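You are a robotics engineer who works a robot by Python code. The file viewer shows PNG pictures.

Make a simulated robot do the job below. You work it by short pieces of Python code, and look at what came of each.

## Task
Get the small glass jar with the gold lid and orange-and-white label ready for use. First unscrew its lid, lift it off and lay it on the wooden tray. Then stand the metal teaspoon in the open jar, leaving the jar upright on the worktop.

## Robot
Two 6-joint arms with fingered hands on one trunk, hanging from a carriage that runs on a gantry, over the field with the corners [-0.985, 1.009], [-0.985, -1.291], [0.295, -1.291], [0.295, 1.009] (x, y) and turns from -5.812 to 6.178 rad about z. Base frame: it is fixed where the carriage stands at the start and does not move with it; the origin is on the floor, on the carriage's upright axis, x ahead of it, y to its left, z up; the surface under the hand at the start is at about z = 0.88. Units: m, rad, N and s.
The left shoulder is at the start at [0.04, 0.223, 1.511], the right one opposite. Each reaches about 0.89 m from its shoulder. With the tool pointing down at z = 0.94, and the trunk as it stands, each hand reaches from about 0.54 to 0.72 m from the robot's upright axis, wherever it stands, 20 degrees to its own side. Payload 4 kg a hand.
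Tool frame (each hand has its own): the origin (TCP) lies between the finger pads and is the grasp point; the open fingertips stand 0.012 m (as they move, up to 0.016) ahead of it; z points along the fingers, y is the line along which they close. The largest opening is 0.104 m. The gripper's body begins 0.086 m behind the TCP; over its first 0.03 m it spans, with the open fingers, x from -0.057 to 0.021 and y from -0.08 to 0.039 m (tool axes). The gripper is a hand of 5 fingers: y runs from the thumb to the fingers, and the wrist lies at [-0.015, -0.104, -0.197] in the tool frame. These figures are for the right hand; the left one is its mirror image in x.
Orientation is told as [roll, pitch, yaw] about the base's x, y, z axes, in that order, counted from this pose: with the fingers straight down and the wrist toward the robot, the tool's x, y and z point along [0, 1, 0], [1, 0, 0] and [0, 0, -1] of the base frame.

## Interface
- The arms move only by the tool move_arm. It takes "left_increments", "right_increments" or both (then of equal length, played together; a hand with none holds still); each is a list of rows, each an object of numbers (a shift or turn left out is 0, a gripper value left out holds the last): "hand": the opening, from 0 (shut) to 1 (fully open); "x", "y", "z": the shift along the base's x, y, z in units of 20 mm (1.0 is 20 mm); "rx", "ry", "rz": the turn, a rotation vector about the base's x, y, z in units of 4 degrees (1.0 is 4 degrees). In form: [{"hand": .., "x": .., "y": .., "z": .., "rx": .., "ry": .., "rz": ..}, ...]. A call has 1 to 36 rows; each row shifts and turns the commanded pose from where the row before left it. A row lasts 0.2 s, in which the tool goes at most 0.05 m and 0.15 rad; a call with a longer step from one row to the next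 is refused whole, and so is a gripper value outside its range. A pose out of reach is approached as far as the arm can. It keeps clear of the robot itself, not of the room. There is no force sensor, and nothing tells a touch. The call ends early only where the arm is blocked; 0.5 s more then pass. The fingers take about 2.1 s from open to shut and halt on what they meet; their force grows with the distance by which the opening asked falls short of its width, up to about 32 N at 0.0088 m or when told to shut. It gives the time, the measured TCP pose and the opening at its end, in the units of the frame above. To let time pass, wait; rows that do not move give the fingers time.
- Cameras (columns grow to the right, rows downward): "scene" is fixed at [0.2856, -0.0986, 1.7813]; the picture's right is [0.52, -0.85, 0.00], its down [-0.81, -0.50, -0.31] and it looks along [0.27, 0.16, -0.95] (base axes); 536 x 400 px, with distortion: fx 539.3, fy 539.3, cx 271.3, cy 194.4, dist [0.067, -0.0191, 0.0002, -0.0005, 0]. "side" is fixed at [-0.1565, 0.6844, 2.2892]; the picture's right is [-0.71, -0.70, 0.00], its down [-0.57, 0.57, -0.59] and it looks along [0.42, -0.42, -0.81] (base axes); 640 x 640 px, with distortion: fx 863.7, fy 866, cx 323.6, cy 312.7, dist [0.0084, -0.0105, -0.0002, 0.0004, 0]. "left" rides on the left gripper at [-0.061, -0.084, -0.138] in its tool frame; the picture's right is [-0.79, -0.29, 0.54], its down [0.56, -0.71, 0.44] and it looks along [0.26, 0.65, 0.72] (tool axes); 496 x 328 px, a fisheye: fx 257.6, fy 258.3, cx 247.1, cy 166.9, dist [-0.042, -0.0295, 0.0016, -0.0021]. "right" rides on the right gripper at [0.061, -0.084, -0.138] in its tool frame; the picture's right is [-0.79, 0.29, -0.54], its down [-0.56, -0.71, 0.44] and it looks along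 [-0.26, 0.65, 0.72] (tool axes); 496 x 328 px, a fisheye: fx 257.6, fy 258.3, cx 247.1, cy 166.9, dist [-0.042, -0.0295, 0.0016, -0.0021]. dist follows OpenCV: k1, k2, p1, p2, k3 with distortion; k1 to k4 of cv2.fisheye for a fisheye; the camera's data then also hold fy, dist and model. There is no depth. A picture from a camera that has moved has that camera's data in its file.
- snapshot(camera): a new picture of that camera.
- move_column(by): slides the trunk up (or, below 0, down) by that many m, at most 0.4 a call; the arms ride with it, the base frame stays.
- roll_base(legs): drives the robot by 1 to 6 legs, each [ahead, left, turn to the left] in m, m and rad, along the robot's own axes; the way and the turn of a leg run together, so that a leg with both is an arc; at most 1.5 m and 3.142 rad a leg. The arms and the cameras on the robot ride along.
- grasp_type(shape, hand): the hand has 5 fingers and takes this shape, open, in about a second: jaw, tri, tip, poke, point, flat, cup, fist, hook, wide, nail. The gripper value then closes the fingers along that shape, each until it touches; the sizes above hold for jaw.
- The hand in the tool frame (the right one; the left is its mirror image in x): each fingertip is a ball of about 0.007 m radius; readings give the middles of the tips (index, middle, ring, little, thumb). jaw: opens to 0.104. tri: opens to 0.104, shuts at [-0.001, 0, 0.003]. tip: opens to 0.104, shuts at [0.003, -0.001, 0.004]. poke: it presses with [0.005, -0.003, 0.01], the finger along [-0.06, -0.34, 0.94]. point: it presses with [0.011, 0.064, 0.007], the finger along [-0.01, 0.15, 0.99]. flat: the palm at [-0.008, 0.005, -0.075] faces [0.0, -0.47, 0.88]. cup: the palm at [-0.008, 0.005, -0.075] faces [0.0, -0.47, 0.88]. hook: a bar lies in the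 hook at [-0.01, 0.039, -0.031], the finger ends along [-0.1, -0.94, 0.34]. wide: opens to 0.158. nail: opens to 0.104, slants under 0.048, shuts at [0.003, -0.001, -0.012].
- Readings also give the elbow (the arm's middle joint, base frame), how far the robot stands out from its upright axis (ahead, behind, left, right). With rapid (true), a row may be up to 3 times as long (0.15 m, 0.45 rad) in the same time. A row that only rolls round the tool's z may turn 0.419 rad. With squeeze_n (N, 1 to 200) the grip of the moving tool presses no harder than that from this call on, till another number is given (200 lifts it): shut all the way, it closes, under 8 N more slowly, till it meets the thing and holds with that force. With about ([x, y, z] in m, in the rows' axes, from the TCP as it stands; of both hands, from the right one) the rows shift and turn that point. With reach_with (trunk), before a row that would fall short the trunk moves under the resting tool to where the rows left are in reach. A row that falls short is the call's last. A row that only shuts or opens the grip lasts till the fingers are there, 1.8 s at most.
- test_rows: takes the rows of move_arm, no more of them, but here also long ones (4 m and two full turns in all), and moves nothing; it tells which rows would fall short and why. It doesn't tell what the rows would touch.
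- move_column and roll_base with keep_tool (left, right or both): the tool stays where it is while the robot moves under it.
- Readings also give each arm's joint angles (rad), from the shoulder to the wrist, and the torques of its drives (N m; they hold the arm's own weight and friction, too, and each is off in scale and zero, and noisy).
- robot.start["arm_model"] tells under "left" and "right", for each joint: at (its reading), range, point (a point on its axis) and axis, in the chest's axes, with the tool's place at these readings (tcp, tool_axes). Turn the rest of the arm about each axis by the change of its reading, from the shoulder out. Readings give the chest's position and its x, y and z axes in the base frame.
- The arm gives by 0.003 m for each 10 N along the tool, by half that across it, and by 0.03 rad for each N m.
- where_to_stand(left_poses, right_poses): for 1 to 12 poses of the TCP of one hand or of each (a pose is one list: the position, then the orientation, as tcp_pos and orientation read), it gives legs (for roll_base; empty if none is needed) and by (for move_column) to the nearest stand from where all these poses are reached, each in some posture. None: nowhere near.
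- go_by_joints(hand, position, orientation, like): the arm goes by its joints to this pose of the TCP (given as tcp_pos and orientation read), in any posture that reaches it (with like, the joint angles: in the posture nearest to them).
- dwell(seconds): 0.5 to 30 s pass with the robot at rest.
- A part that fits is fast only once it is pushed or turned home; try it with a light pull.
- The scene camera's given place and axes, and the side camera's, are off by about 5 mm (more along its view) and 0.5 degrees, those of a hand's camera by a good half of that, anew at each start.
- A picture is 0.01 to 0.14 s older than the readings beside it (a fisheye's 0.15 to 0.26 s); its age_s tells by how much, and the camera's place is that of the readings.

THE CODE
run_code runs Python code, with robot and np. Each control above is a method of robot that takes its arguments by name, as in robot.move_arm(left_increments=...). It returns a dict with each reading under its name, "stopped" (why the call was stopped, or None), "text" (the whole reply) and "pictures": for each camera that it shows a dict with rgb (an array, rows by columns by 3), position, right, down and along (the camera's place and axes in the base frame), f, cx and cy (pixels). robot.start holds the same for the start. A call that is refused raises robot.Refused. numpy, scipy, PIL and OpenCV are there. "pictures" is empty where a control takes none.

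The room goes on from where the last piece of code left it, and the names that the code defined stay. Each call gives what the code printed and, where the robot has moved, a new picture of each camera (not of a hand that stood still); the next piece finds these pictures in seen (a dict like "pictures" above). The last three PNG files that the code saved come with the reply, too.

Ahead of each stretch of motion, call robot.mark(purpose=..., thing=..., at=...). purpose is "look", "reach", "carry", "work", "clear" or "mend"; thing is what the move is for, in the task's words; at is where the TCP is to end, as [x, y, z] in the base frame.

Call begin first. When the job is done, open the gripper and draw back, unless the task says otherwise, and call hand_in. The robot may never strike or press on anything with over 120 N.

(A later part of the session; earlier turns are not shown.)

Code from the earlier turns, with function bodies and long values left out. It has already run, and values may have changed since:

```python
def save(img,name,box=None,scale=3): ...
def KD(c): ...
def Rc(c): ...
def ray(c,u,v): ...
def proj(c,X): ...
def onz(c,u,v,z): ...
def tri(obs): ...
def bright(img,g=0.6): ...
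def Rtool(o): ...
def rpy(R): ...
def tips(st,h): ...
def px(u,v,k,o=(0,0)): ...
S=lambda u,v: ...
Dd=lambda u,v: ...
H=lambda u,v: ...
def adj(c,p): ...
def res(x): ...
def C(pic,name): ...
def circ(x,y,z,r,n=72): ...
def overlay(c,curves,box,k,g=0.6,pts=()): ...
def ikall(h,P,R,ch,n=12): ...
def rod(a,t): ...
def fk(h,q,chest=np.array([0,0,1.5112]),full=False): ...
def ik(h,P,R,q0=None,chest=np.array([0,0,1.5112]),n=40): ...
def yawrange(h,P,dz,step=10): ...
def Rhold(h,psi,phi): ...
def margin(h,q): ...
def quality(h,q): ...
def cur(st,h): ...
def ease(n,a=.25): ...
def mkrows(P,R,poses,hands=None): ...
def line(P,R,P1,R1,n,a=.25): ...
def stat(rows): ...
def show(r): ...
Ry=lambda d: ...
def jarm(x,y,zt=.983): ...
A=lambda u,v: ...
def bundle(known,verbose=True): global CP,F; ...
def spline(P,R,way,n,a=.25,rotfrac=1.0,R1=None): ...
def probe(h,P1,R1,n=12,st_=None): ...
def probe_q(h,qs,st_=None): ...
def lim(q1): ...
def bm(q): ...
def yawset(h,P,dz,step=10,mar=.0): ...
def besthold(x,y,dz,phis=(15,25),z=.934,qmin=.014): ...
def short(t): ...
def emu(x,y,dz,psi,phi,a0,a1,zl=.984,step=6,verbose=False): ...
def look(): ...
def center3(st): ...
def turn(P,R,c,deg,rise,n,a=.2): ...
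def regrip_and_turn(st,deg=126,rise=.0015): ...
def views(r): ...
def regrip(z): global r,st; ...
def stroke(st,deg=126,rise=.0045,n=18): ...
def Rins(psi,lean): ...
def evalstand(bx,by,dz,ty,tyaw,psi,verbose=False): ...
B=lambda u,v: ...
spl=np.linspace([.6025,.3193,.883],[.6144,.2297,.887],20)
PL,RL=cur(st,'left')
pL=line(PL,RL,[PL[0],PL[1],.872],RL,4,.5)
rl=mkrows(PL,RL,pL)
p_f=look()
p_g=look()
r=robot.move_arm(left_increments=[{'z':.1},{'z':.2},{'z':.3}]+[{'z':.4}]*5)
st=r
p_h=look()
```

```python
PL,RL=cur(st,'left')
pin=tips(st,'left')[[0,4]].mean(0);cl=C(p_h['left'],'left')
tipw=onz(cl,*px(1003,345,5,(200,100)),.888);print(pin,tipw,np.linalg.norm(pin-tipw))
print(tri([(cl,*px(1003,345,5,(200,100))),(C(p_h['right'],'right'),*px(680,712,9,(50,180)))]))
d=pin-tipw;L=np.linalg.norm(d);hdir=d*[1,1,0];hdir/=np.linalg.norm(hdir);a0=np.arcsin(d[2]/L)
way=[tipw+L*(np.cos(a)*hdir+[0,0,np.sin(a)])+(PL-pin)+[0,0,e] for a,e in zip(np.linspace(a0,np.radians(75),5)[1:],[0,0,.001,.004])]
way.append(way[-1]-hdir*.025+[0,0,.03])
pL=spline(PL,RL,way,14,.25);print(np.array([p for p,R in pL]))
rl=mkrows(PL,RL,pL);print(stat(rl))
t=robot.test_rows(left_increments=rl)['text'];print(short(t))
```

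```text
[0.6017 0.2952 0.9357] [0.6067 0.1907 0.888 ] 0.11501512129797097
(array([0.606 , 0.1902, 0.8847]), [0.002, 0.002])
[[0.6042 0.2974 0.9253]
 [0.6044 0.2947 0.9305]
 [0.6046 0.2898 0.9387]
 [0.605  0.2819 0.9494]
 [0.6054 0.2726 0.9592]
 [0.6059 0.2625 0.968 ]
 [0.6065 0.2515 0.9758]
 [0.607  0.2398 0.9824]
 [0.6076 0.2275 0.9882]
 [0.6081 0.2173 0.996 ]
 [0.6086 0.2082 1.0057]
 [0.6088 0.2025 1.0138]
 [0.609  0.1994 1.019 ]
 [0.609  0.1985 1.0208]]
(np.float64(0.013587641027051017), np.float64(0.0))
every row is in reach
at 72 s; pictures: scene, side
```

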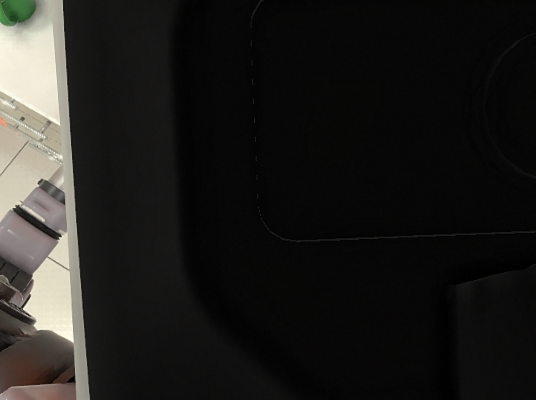

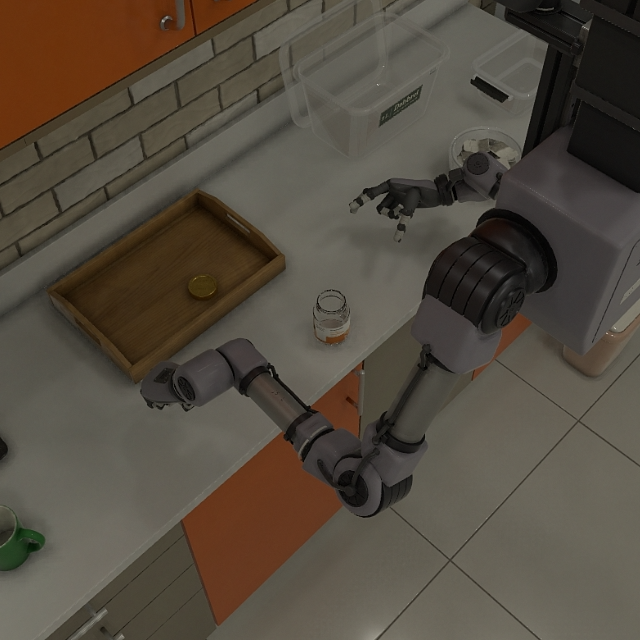

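```python
r=robot.move_arm(left_increments=rl);st=r
print(r['t'],r['stopped'],r['left_tcp_pos'],r['left_orientation'],r['left_joint torques'],r['left_width'],r['left_fingertips']);print(tips(r,'left'))
p_i=look()
overlay(C(p_i['left'],'left'),[],(200,120,440,328),5,pts=tips(r,'left')).save('a.png')
overlay(C(p_i['right'],'right'),[],(30,160,190,310),7,pts=tips(r,'left')).save('b.png')
overlay(C(p_i['side'],'side'),[],(170,290,290,410),8,pts=tips(r,'left')).save('c.png')
```

```text
75.2 None [0.6086, 0.1974, 1.0217] [-0.002, -0.001, 0.143] [9.5, 4.95, 0.08, 6.7, -0.9, 0.7, 0.12] 0.0 [[-0.0058, 0.0018, -0.0124], [0.0084, -0.0027, -0.0566], [0.0276, -0.0047, -0.0641], [0.043, -0.0086, -0.0689], [-0.0008, -0.007, -0.0135]]
[[0.6112 0.1919 1.0341]
 [0.6047 0.2054 1.0783]
 [0.5999 0.2242 1.0857]
 [0.5939 0.2389 1.0905]
 [0.6018 0.1956 1.0352]]
at 75 s; pictures: scene, left, side, a.png, b.png, c.png
```

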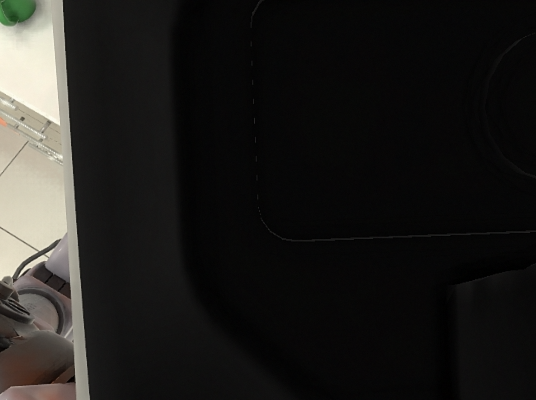

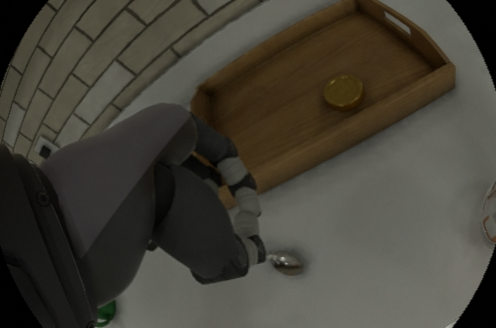

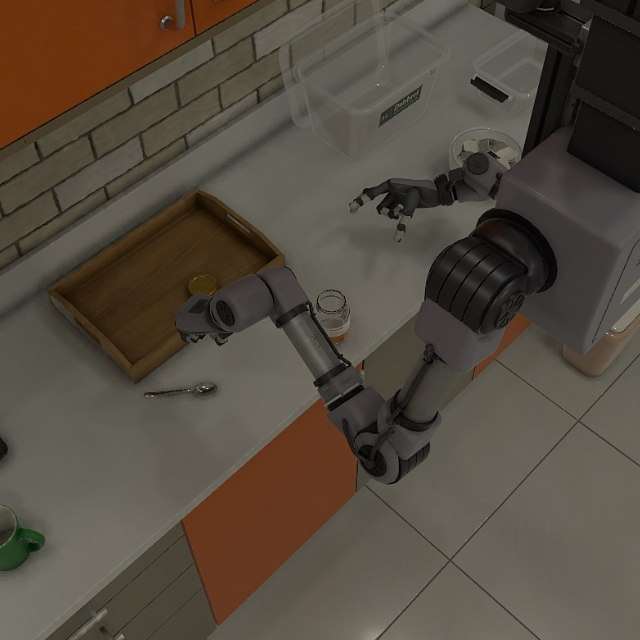

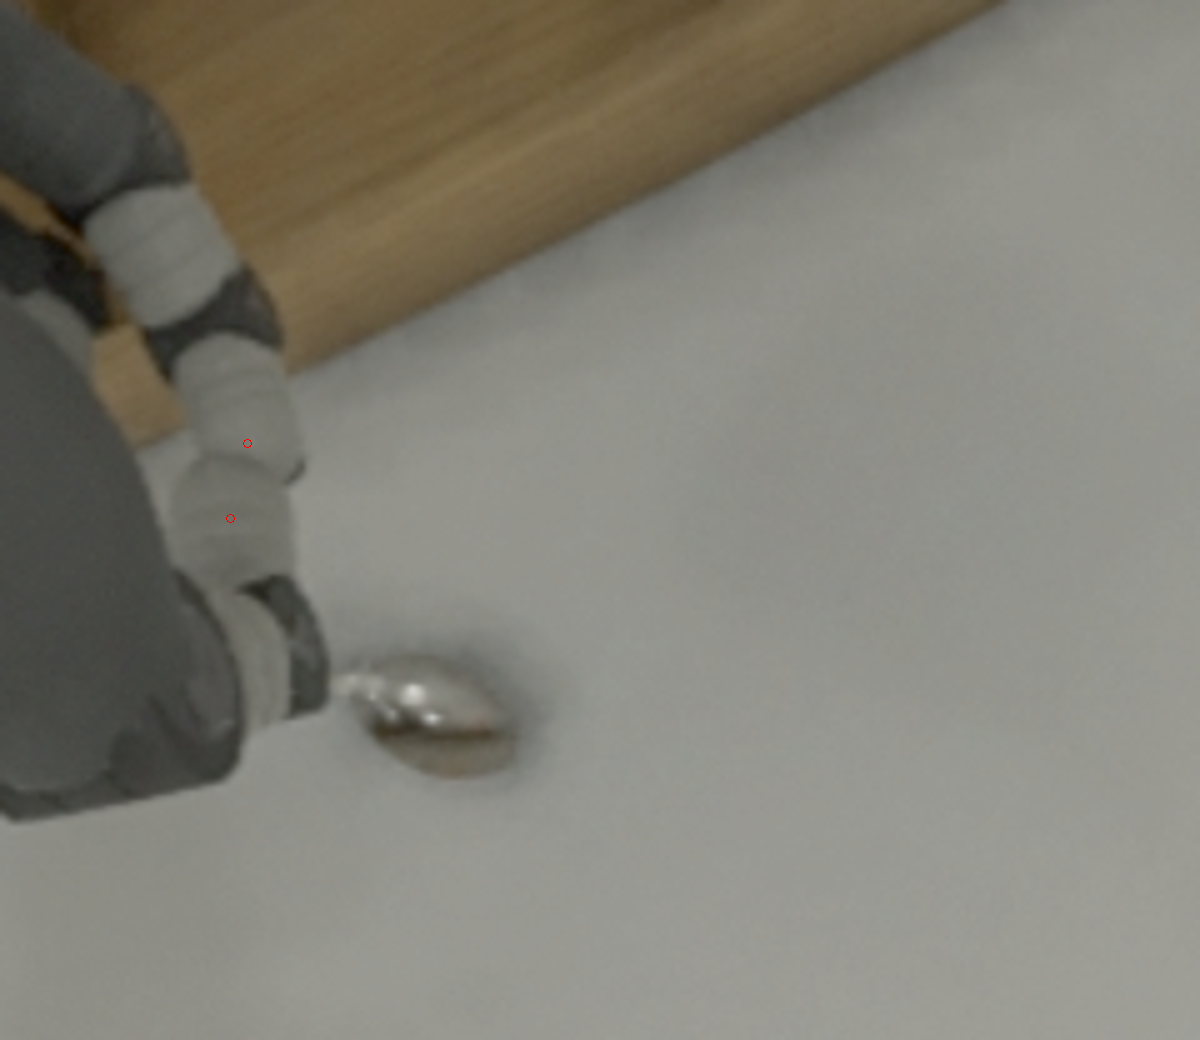

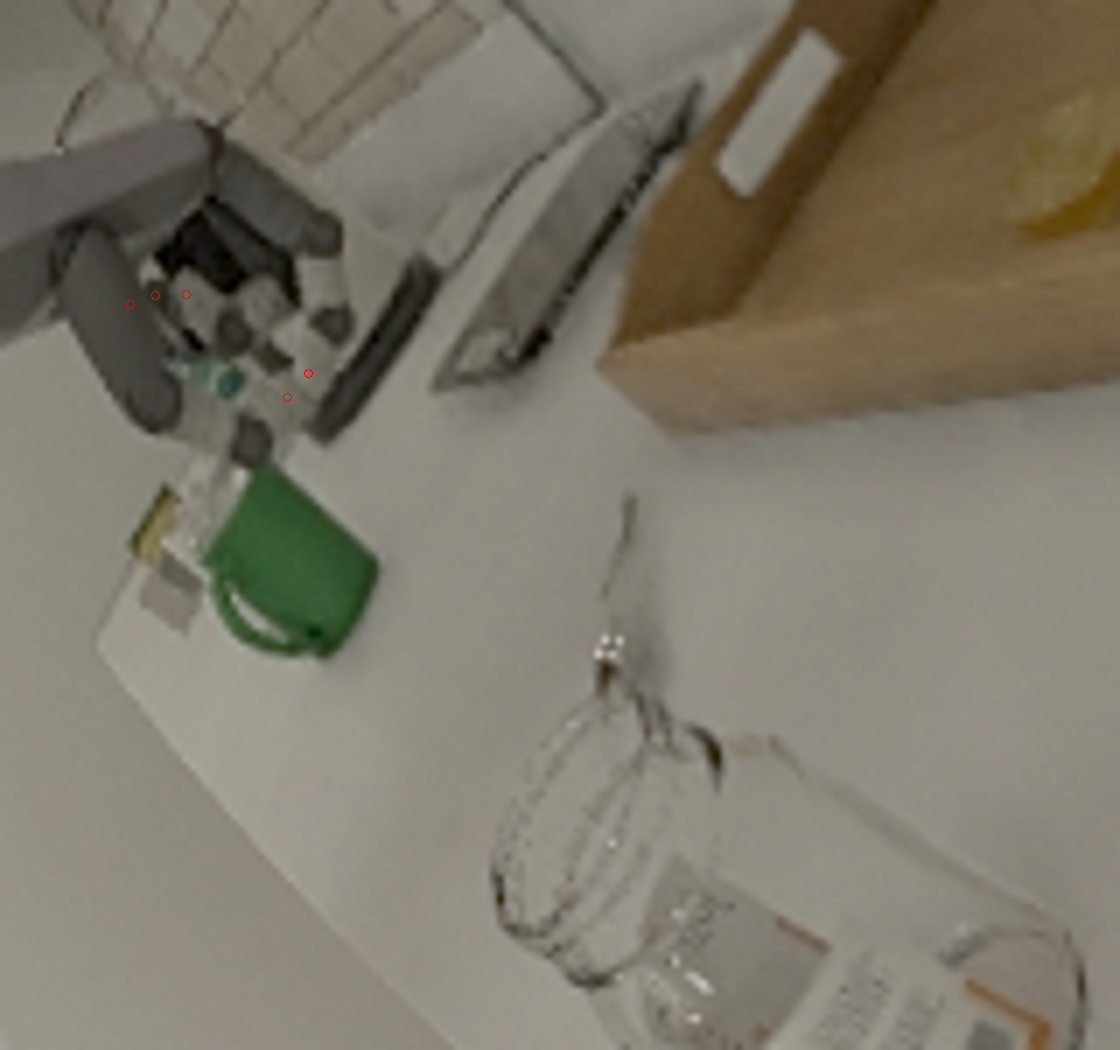

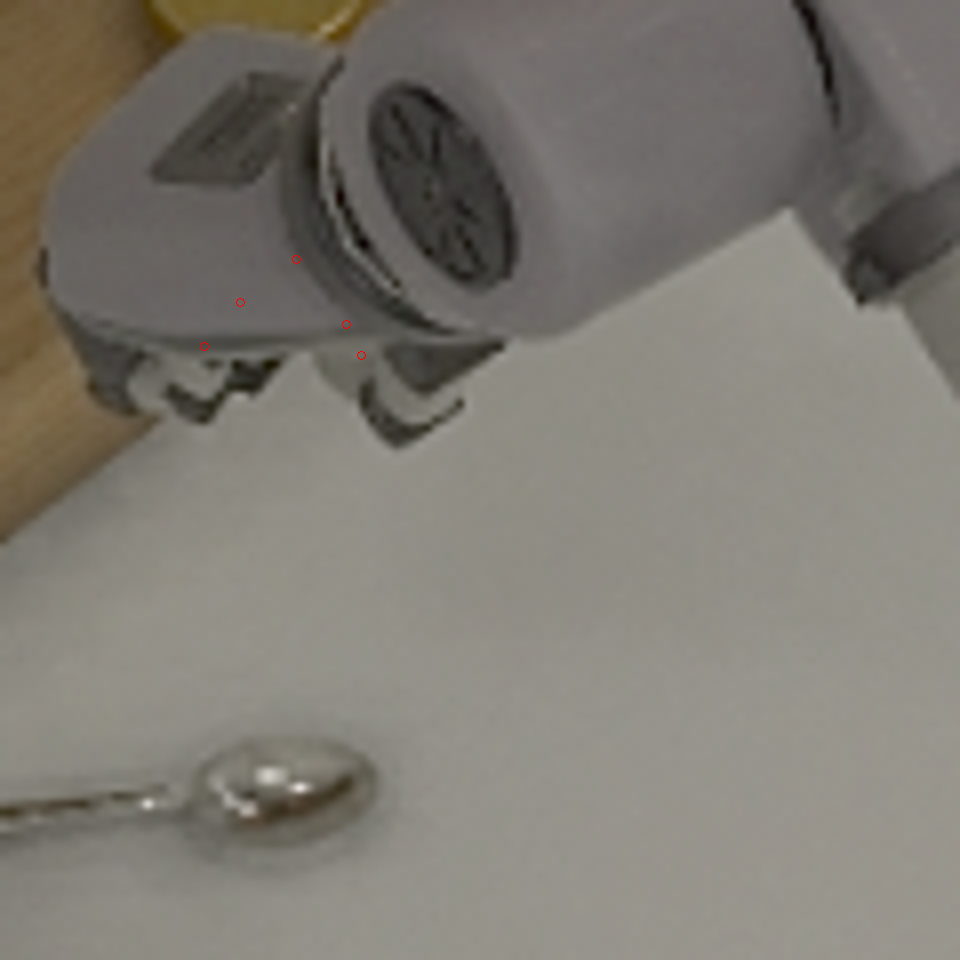

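```python
save(bright(p_i['side']['rgb'],.6),'a.png',(125,355,230,415),12)
cs=C(p_i['side'],'side');cr=C(p_i['right'],'right');cl=C(p_i['left'],'left')
print('tip',tri([(cs,*px(378,778,8,(170,290))),(cl,*px(517,748,5,(200,120)))]))
print('neck',tri([(cs,*px(185,800,8,(170,290))),(cl,*px(352,682,5,(200,120)))]))
print('end',tri([(cs,144.5,395.5),(cr,*px(632,494,7,(30,160)))]),onz(cs,144.5,395.5,.882))
# profile of the spoon from the picture in which it lay on its edge
clh=C(p_h['left'],'left');pin_=np.array([.6017,.2952,.9357]);tp=np.array([.606,.1902,.887])
ax=(tp-pin_)/np.linalg.norm(tp-pin_);ey=np.array([1.,0,0]);ey-=ax*(ax@ey);ey/=np.linalg.norm(ey);nn=np.cross(ax,ey)
for uv in[(160,600),(300,572),(400,556),(550,530),(680,507),(740,482),(765,455),(830,365),(900,325),(1003,345)]:
    o,d=ray(clh,*px(*uv,5,(200,100)));X=o+d*((pin_-o)@nn)/(d@nn);print(uv,round((X-pin_)@ax,4),round((X-pin_)@ey,4))
```

```text
tip (array([0.5948, 0.2165, 0.8899]), [0.0001, 0.0001])
neck (array([0.6239, 0.2523, 0.8891]), [0.0004, 0.0004])
end (array([0.6844, 0.3221, 0.8819]), [0.0015, 0.0015]) [0.6825 0.3224 0.882 ]
(160, 600) -0.0094 0.0009
(300, 572) 0.0085 -0.0001
(400, 556) 0.021 -0.0016
(550, 530) 0.0401 -0.0039
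(680, 507) 0.0572 -0.0062
(740, 482) 0.0663 -0.0055
(765, 455) 0.0713 -0.0029
(830, 365) 0.0868 0.0071
(900, 325) 0.1007 0.0097
(1003, 345) 0.1155 0.0011
at 75 s; pictures: a.png
```

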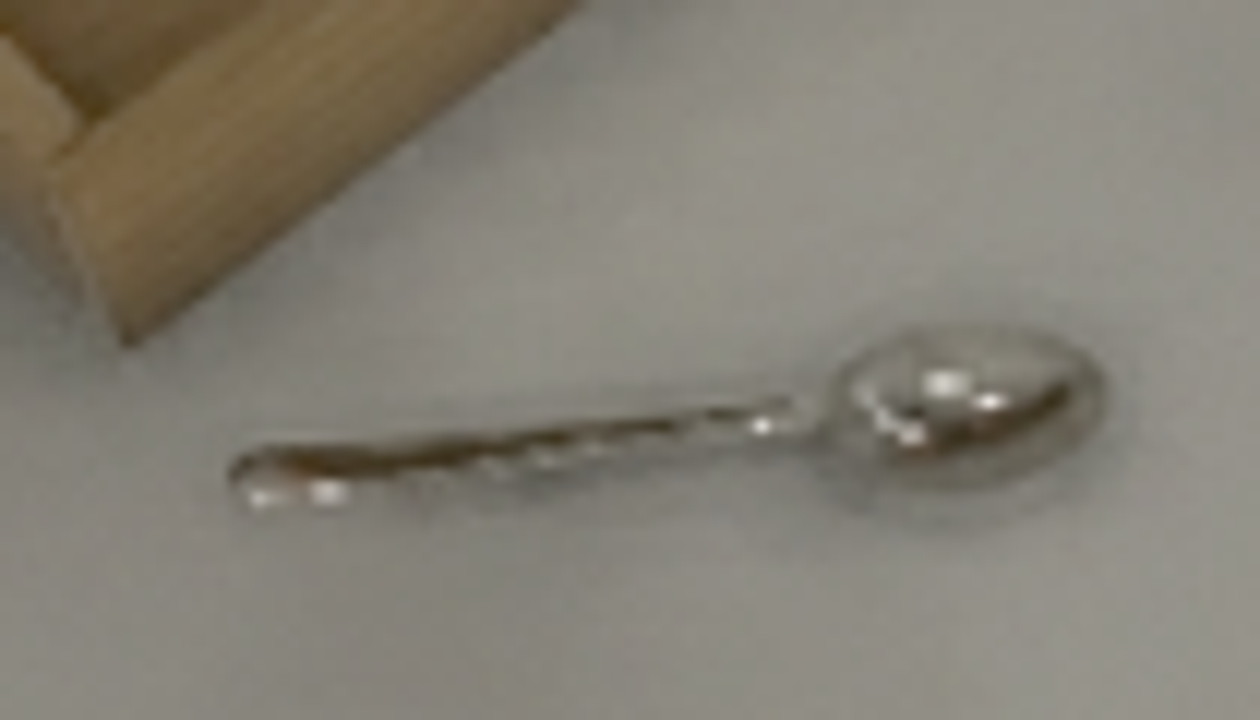

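```python
END=np.array([.6835,.3222,.882]);TIP=np.array([.5948,.2165,.889])
u_=(END-TIP)*[1,1,0];u_/=np.linalg.norm(u_);yaw=-np.degrees(np.arctan2(u_[0],u_[1]));G=END-.038*u_;print(yaw,G)
robot.mark(purpose="mend",thing="metal teaspoon, which slipped out",at=[float(G[0]),float(G[1]),.892])
r=robot.grasp_type(shape='tri',hand='left');st=r
PL,RL=cur(st,'left')
n=13
pL=spline(PL,RL,[[G[0]-.008,G[1]-.012,.965],[G[0],G[1],.915]],n,.35,.8,Ry(yaw))
rl=mkrows(PL,RL,pL,[.25]+[None]*(n-1));print(stat(rl))
t=robot.test_rows(left_increments=rl)['text'];print(short(t))
if 'every row' in t:
    r=robot.move_arm(left_increments=rl,squeeze_n=12);st=r
    print(r['t'],r['stopped'],r['left_tcp_pos'],r['left_orientation'],r['left_joint torques'],r['left_width'],r['left_fingertips']);print(tips(r,'left'))
    p_j=look()
    spl=np.linspace(END,[.6239,.2523,.892],20)
    overlay(C(p_j['left'],'left'),[spl],(200,110,420,290),5.5,pts=tips(r,'left')).save('a.png')
    overlay(C(p_j['right'],'right'),[spl],(60,160,190,290),8,pts=tips(r,'left')).save('b.png')
```

```text
-40.00228033534762 [0.6591 0.2931 0.882 ]
(np.float64(0.020334969408386135), np.float64(0.12378200697010552))
every row is in reach
79.5 None [0.6599, 0.2937, 0.9147] [-0.001, 0.001, -0.7] [12.77, 9.94, 0.04, 6.25, -0.22, 0.51, 0.15] 0.0261 [[-0.0076, 0.0198, 0.0044], [0.0107, 0.0195, 0.004], [0.0253, -0.0068, -0.0547], [0.0416, -0.0095, -0.0615], [-0.0004, -0.021, 0.0026]]
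[[0.6701 0.2751 0.9103]
 [0.6817 0.2893 0.9107]
 [0.6711 0.3174 0.9694]
 [0.6795 0.3316 0.9762]
 [0.6436 0.3069 0.9121]]
at 79 s; pictures: scene, left, side, a.png, b.png
```

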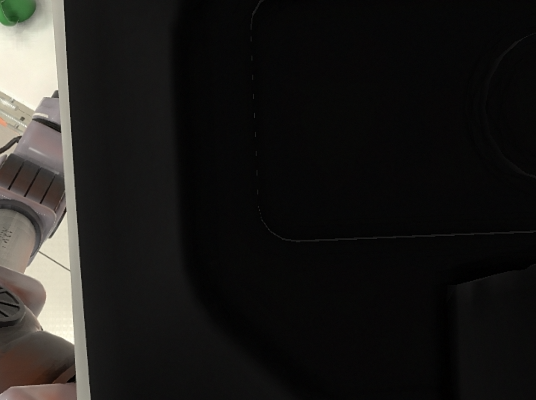

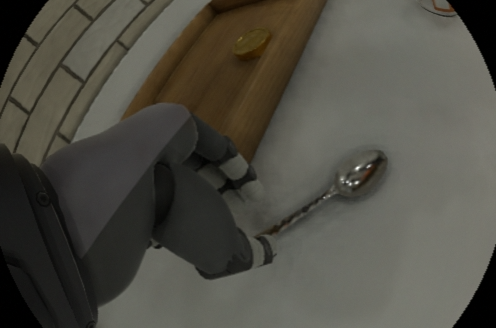

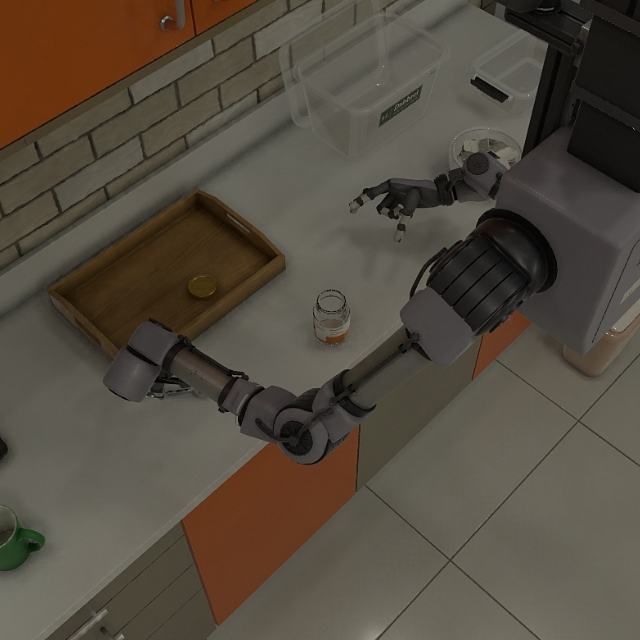

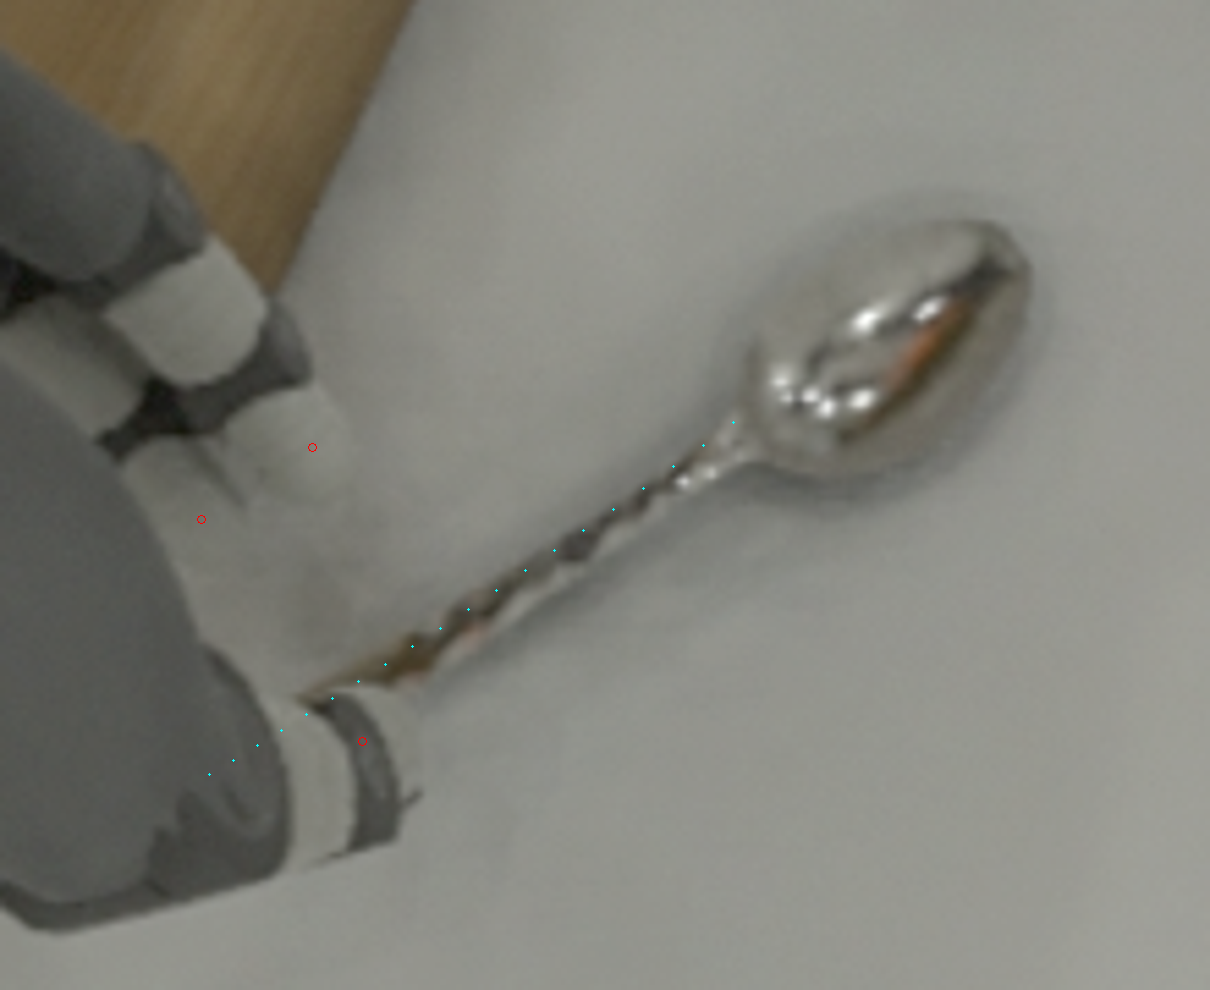

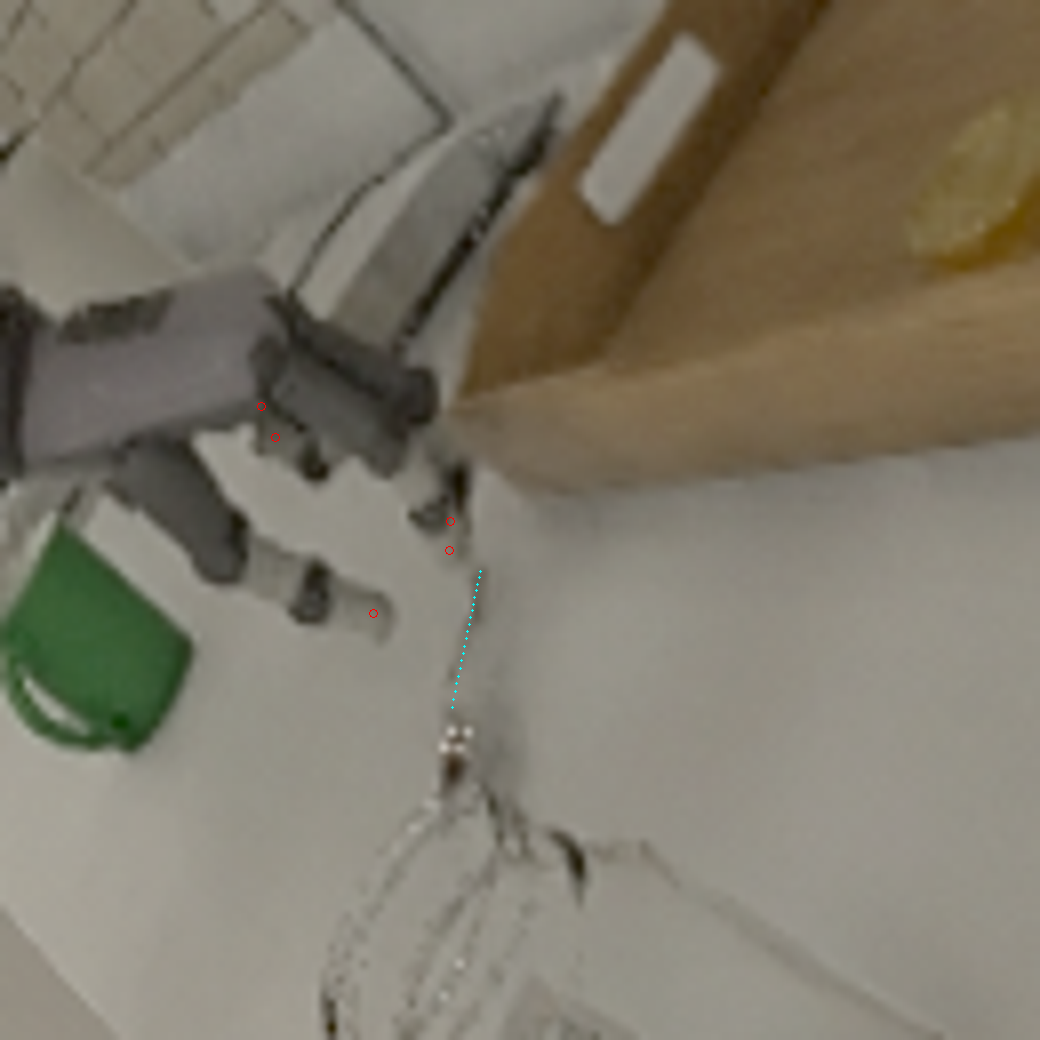

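```python
PL,RL=cur(st,'left')
pL=line(PL,RL,[.6588,.2940,.891],Ry(yaw),5,.5)
rl=mkrows(PL,RL,pL)
robot.mark(purpose="reach",thing="metal teaspoon",at=[.6588,.294,.891])
r=robot.move_arm(left_increments=rl);st=r
def pr(r):
    print(r['t'],r['stopped'],r['left_tcp_pos'],r['left_orientation'],r['left_joint torques'],r['left_width'],r['left_fingertips']);print(tips(r,'left')[[0,1,4]])
pr(r)
p_k=look()
overlay(C(p_k['left'],'left'),[spl],(200,90,420,290),5,pts=tips(r,'left')).save('a.png')
overlay(C(p_k['right'],'right'),[spl],(70,180,170,280),10,pts=tips(r,'left')).save('b.png')
```

```text
80.6 None [0.659, 0.2929, 0.8908] [-0.001, -0.001, -0.7] [12.2, 9.74, -0.05, 5.17, -0.23, 0.57, 0.1] 0.0261 [[-0.0076, 0.0198, 0.0044], [0.0107, 0.0195, 0.004], [0.0253, -0.0068, -0.0547], [0.0416, -0.0095, -0.0615], [-0.0004, -0.021, 0.0026]]
[[0.6692 0.2743 0.8864]
 [0.6808 0.2885 0.8868]
 [0.6427 0.3061 0.8882]]
at 81 s; pictures: scene, left, side, a.png, b.png
```

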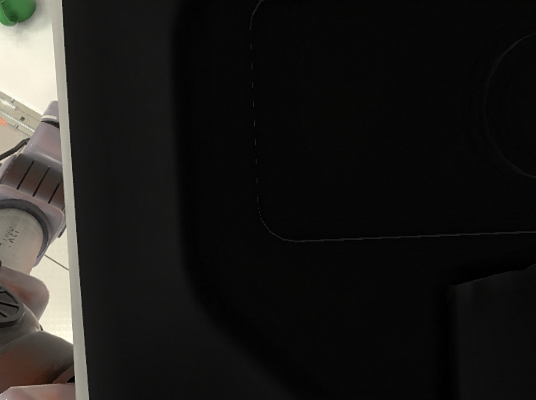

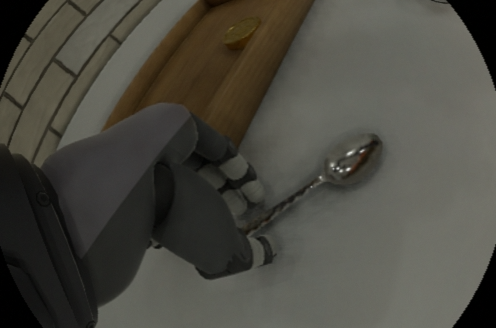

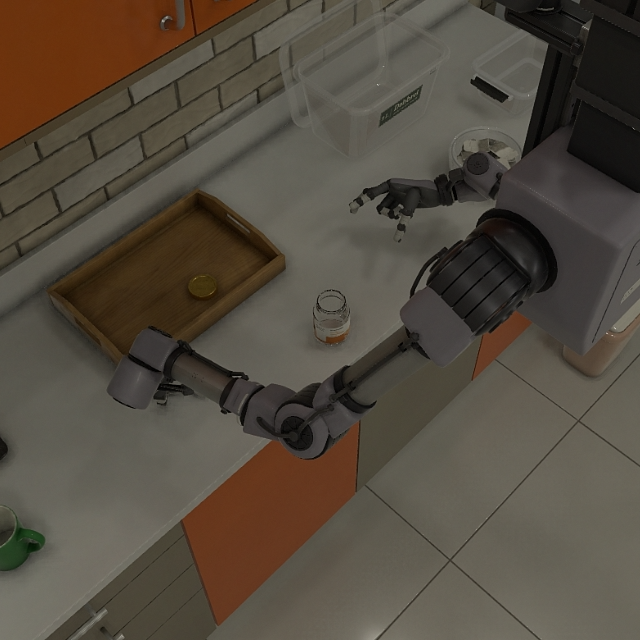

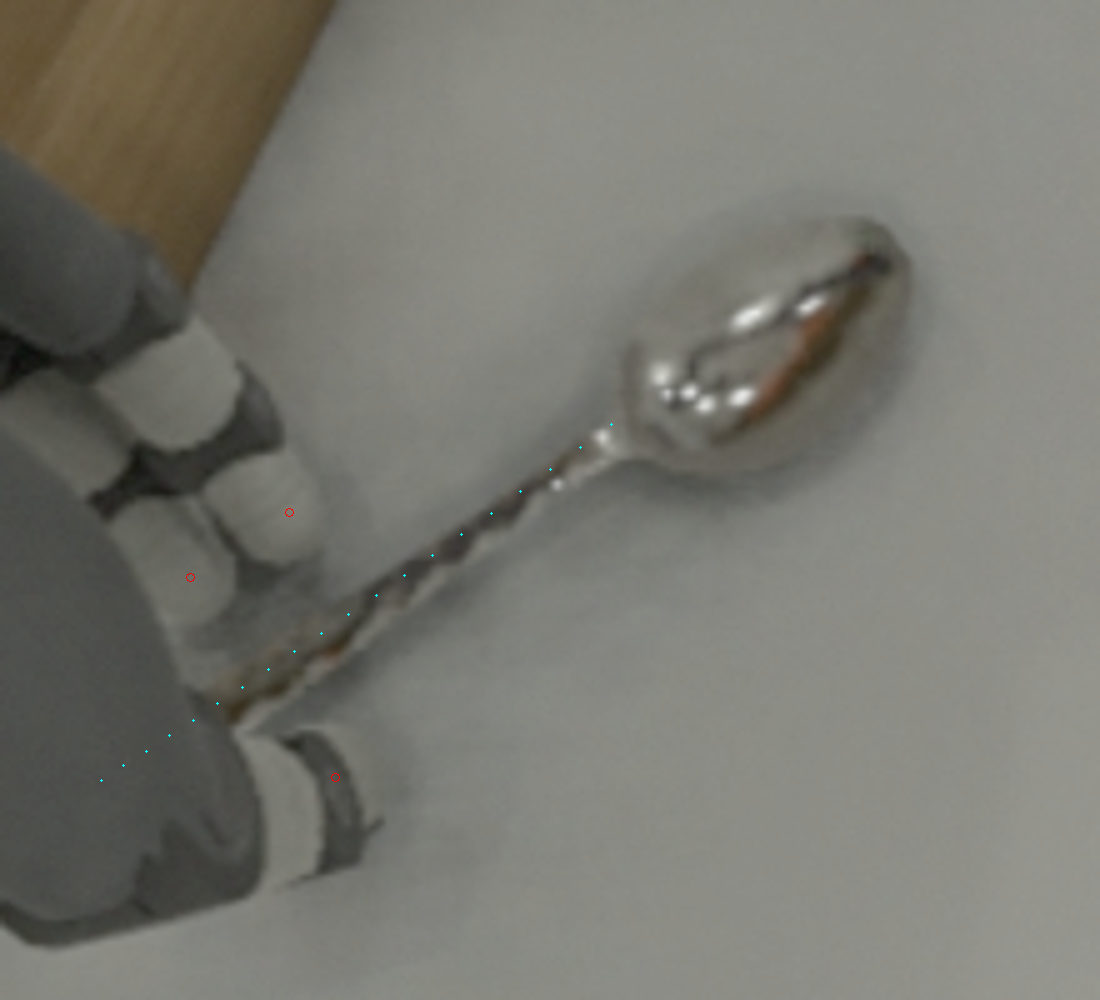

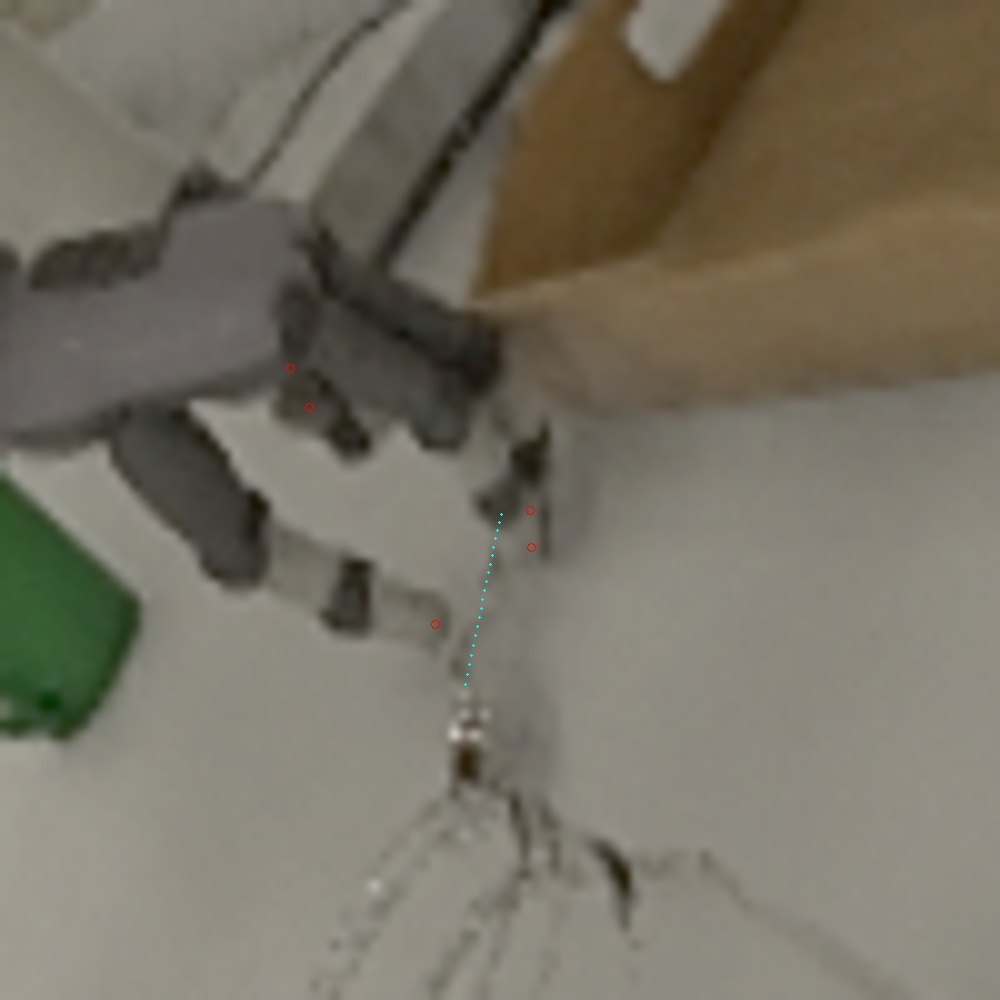

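```python
r=robot.move_arm(left_increments=[{'hand':0.0},{'x':0.0},{'x':0.0},{'x':0.0}],squeeze_n=12);st=r
pr(r)
p_l=look()
overlay(C(p_l['left'],'left'),[],(200,90,420,290),5,pts=tips(r,'left')).save('a.png')
overlay(C(p_l['right'],'right'),[],(70,180,170,280),10).save('b.png')
```

```text
81.9 None [0.6582, 0.294, 0.8934] [0.0, 0.002, -0.698] [11.87, 8.44, 0.04, 4.65, -0.07, 0.59, 0.04] 0.0 [[-0.0057, 0.0061, 0.0052], [0.0096, 0.0048, 0.0025], [0.0253, -0.0068, -0.0547], [0.0416, -0.0095, -0.0615], [-0.0001, -0.0109, 0.0037]]
[[0.6592 0.2857 0.8882]
 [0.668  0.2983 0.8909]
 [0.6498 0.3009 0.8897]]
at 82 s; pictures: scene, left, side, a.png, b.png
```

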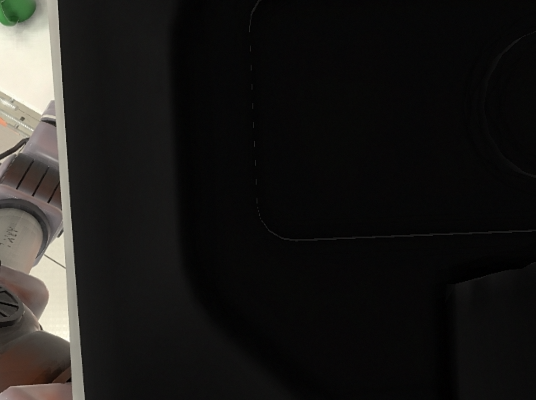

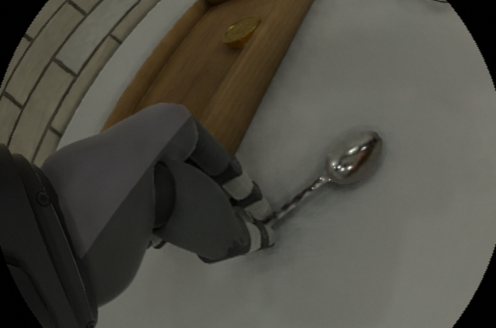

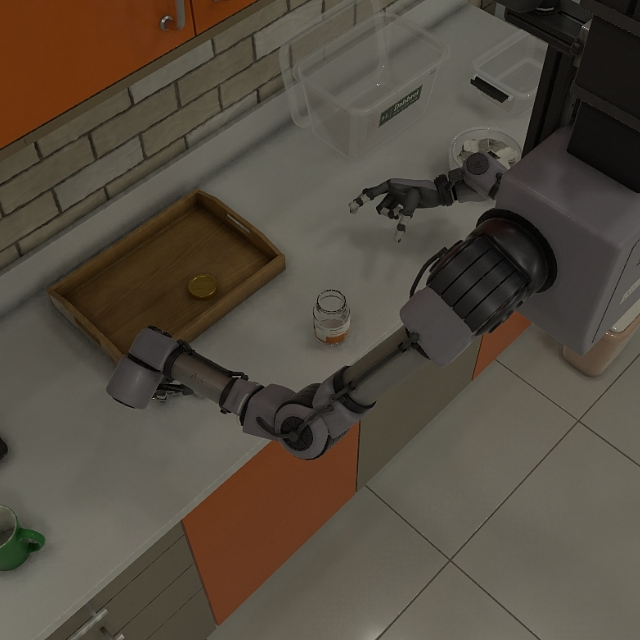

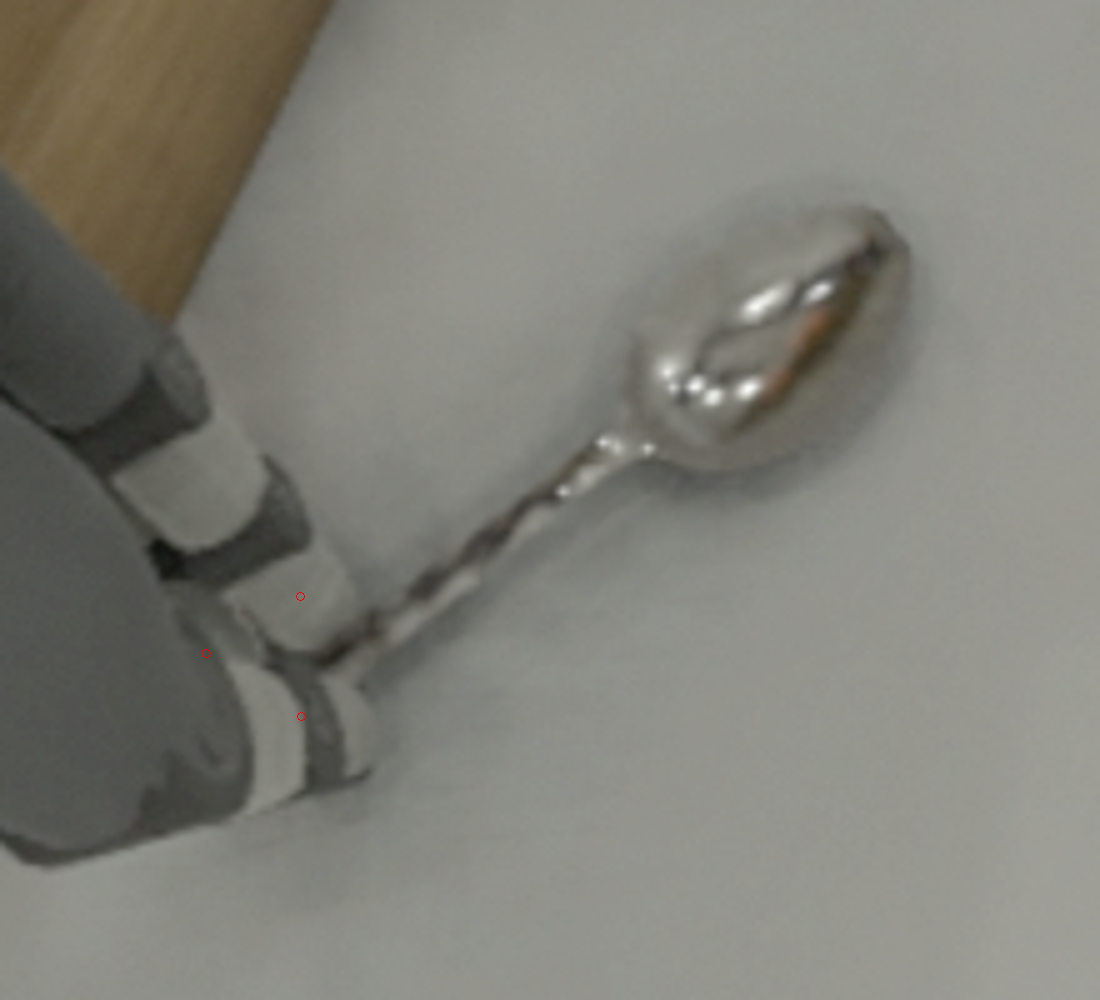

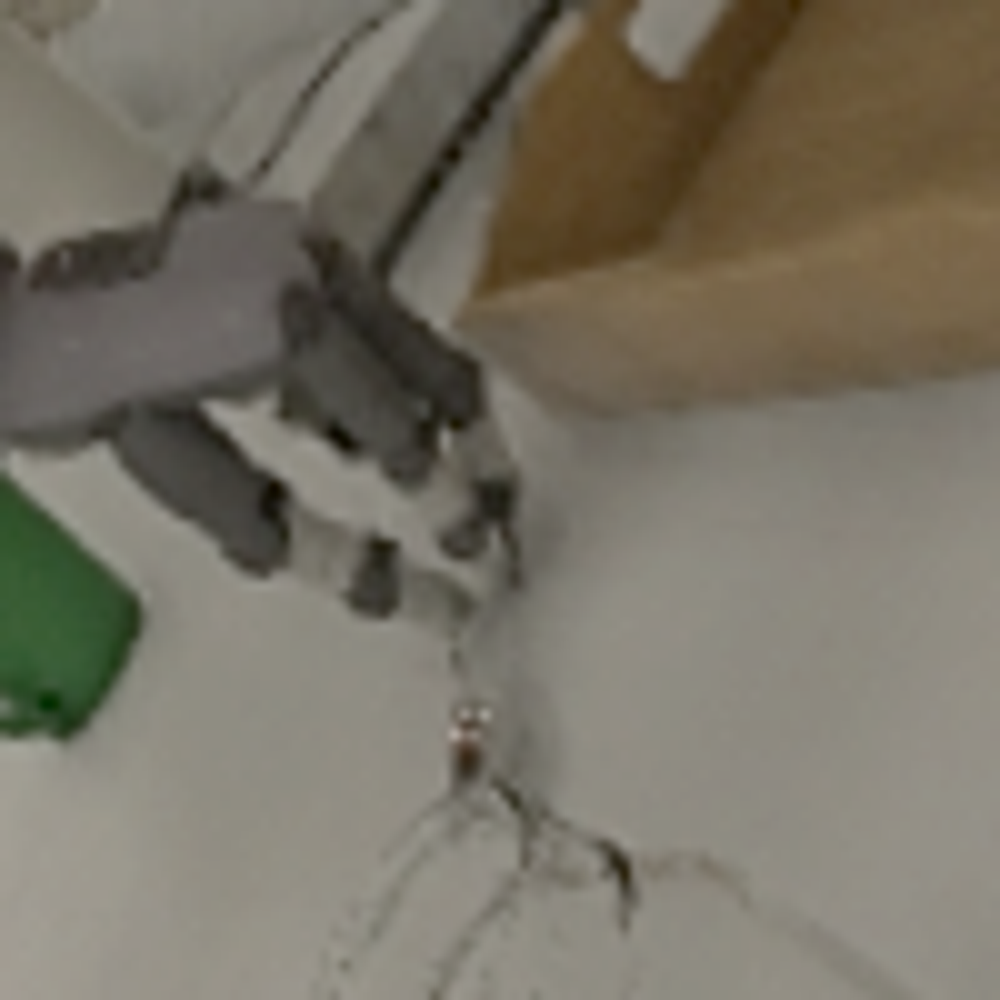

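```python
robot.mark(purpose="carry",thing="metal teaspoon",at=[.54,-.035,1.0])
r=robot.move_arm(left_increments=[{'z':.1},{'z':.2},{'z':.3},{'z':.3},{'z':.2}]);st=r
pr(r)
p_m=look()
overlay(C(p_m['left'],'left'),[],(200,90,420,290),5,pts=tips(r,'left')).save('a.png')
overlay(C(p_m['right'],'right'),[],(70,180,170,280),10).save('b.png')
```

```text
83.4 None [0.659, 0.2947, 0.9125] [-0.001, 0.0, -0.698] [12.73, 10.75, 0.06, 5.93, -0.11, 0.38, 0.13] 0.0 [[-0.006, 0.0039, 0.0039], [0.0105, 0.0026, 0.0027], [0.0268, -0.0051, -0.063], [0.0431, -0.0074, -0.0691], [0.0004, -0.0051, 0.0016]]
[[0.6581 0.2876 0.9086]
 [0.6677 0.3011 0.9098]
 [0.6553 0.2983 0.9109]]
at 83 s; pictures: scene, left, side, a.png, b.png
```

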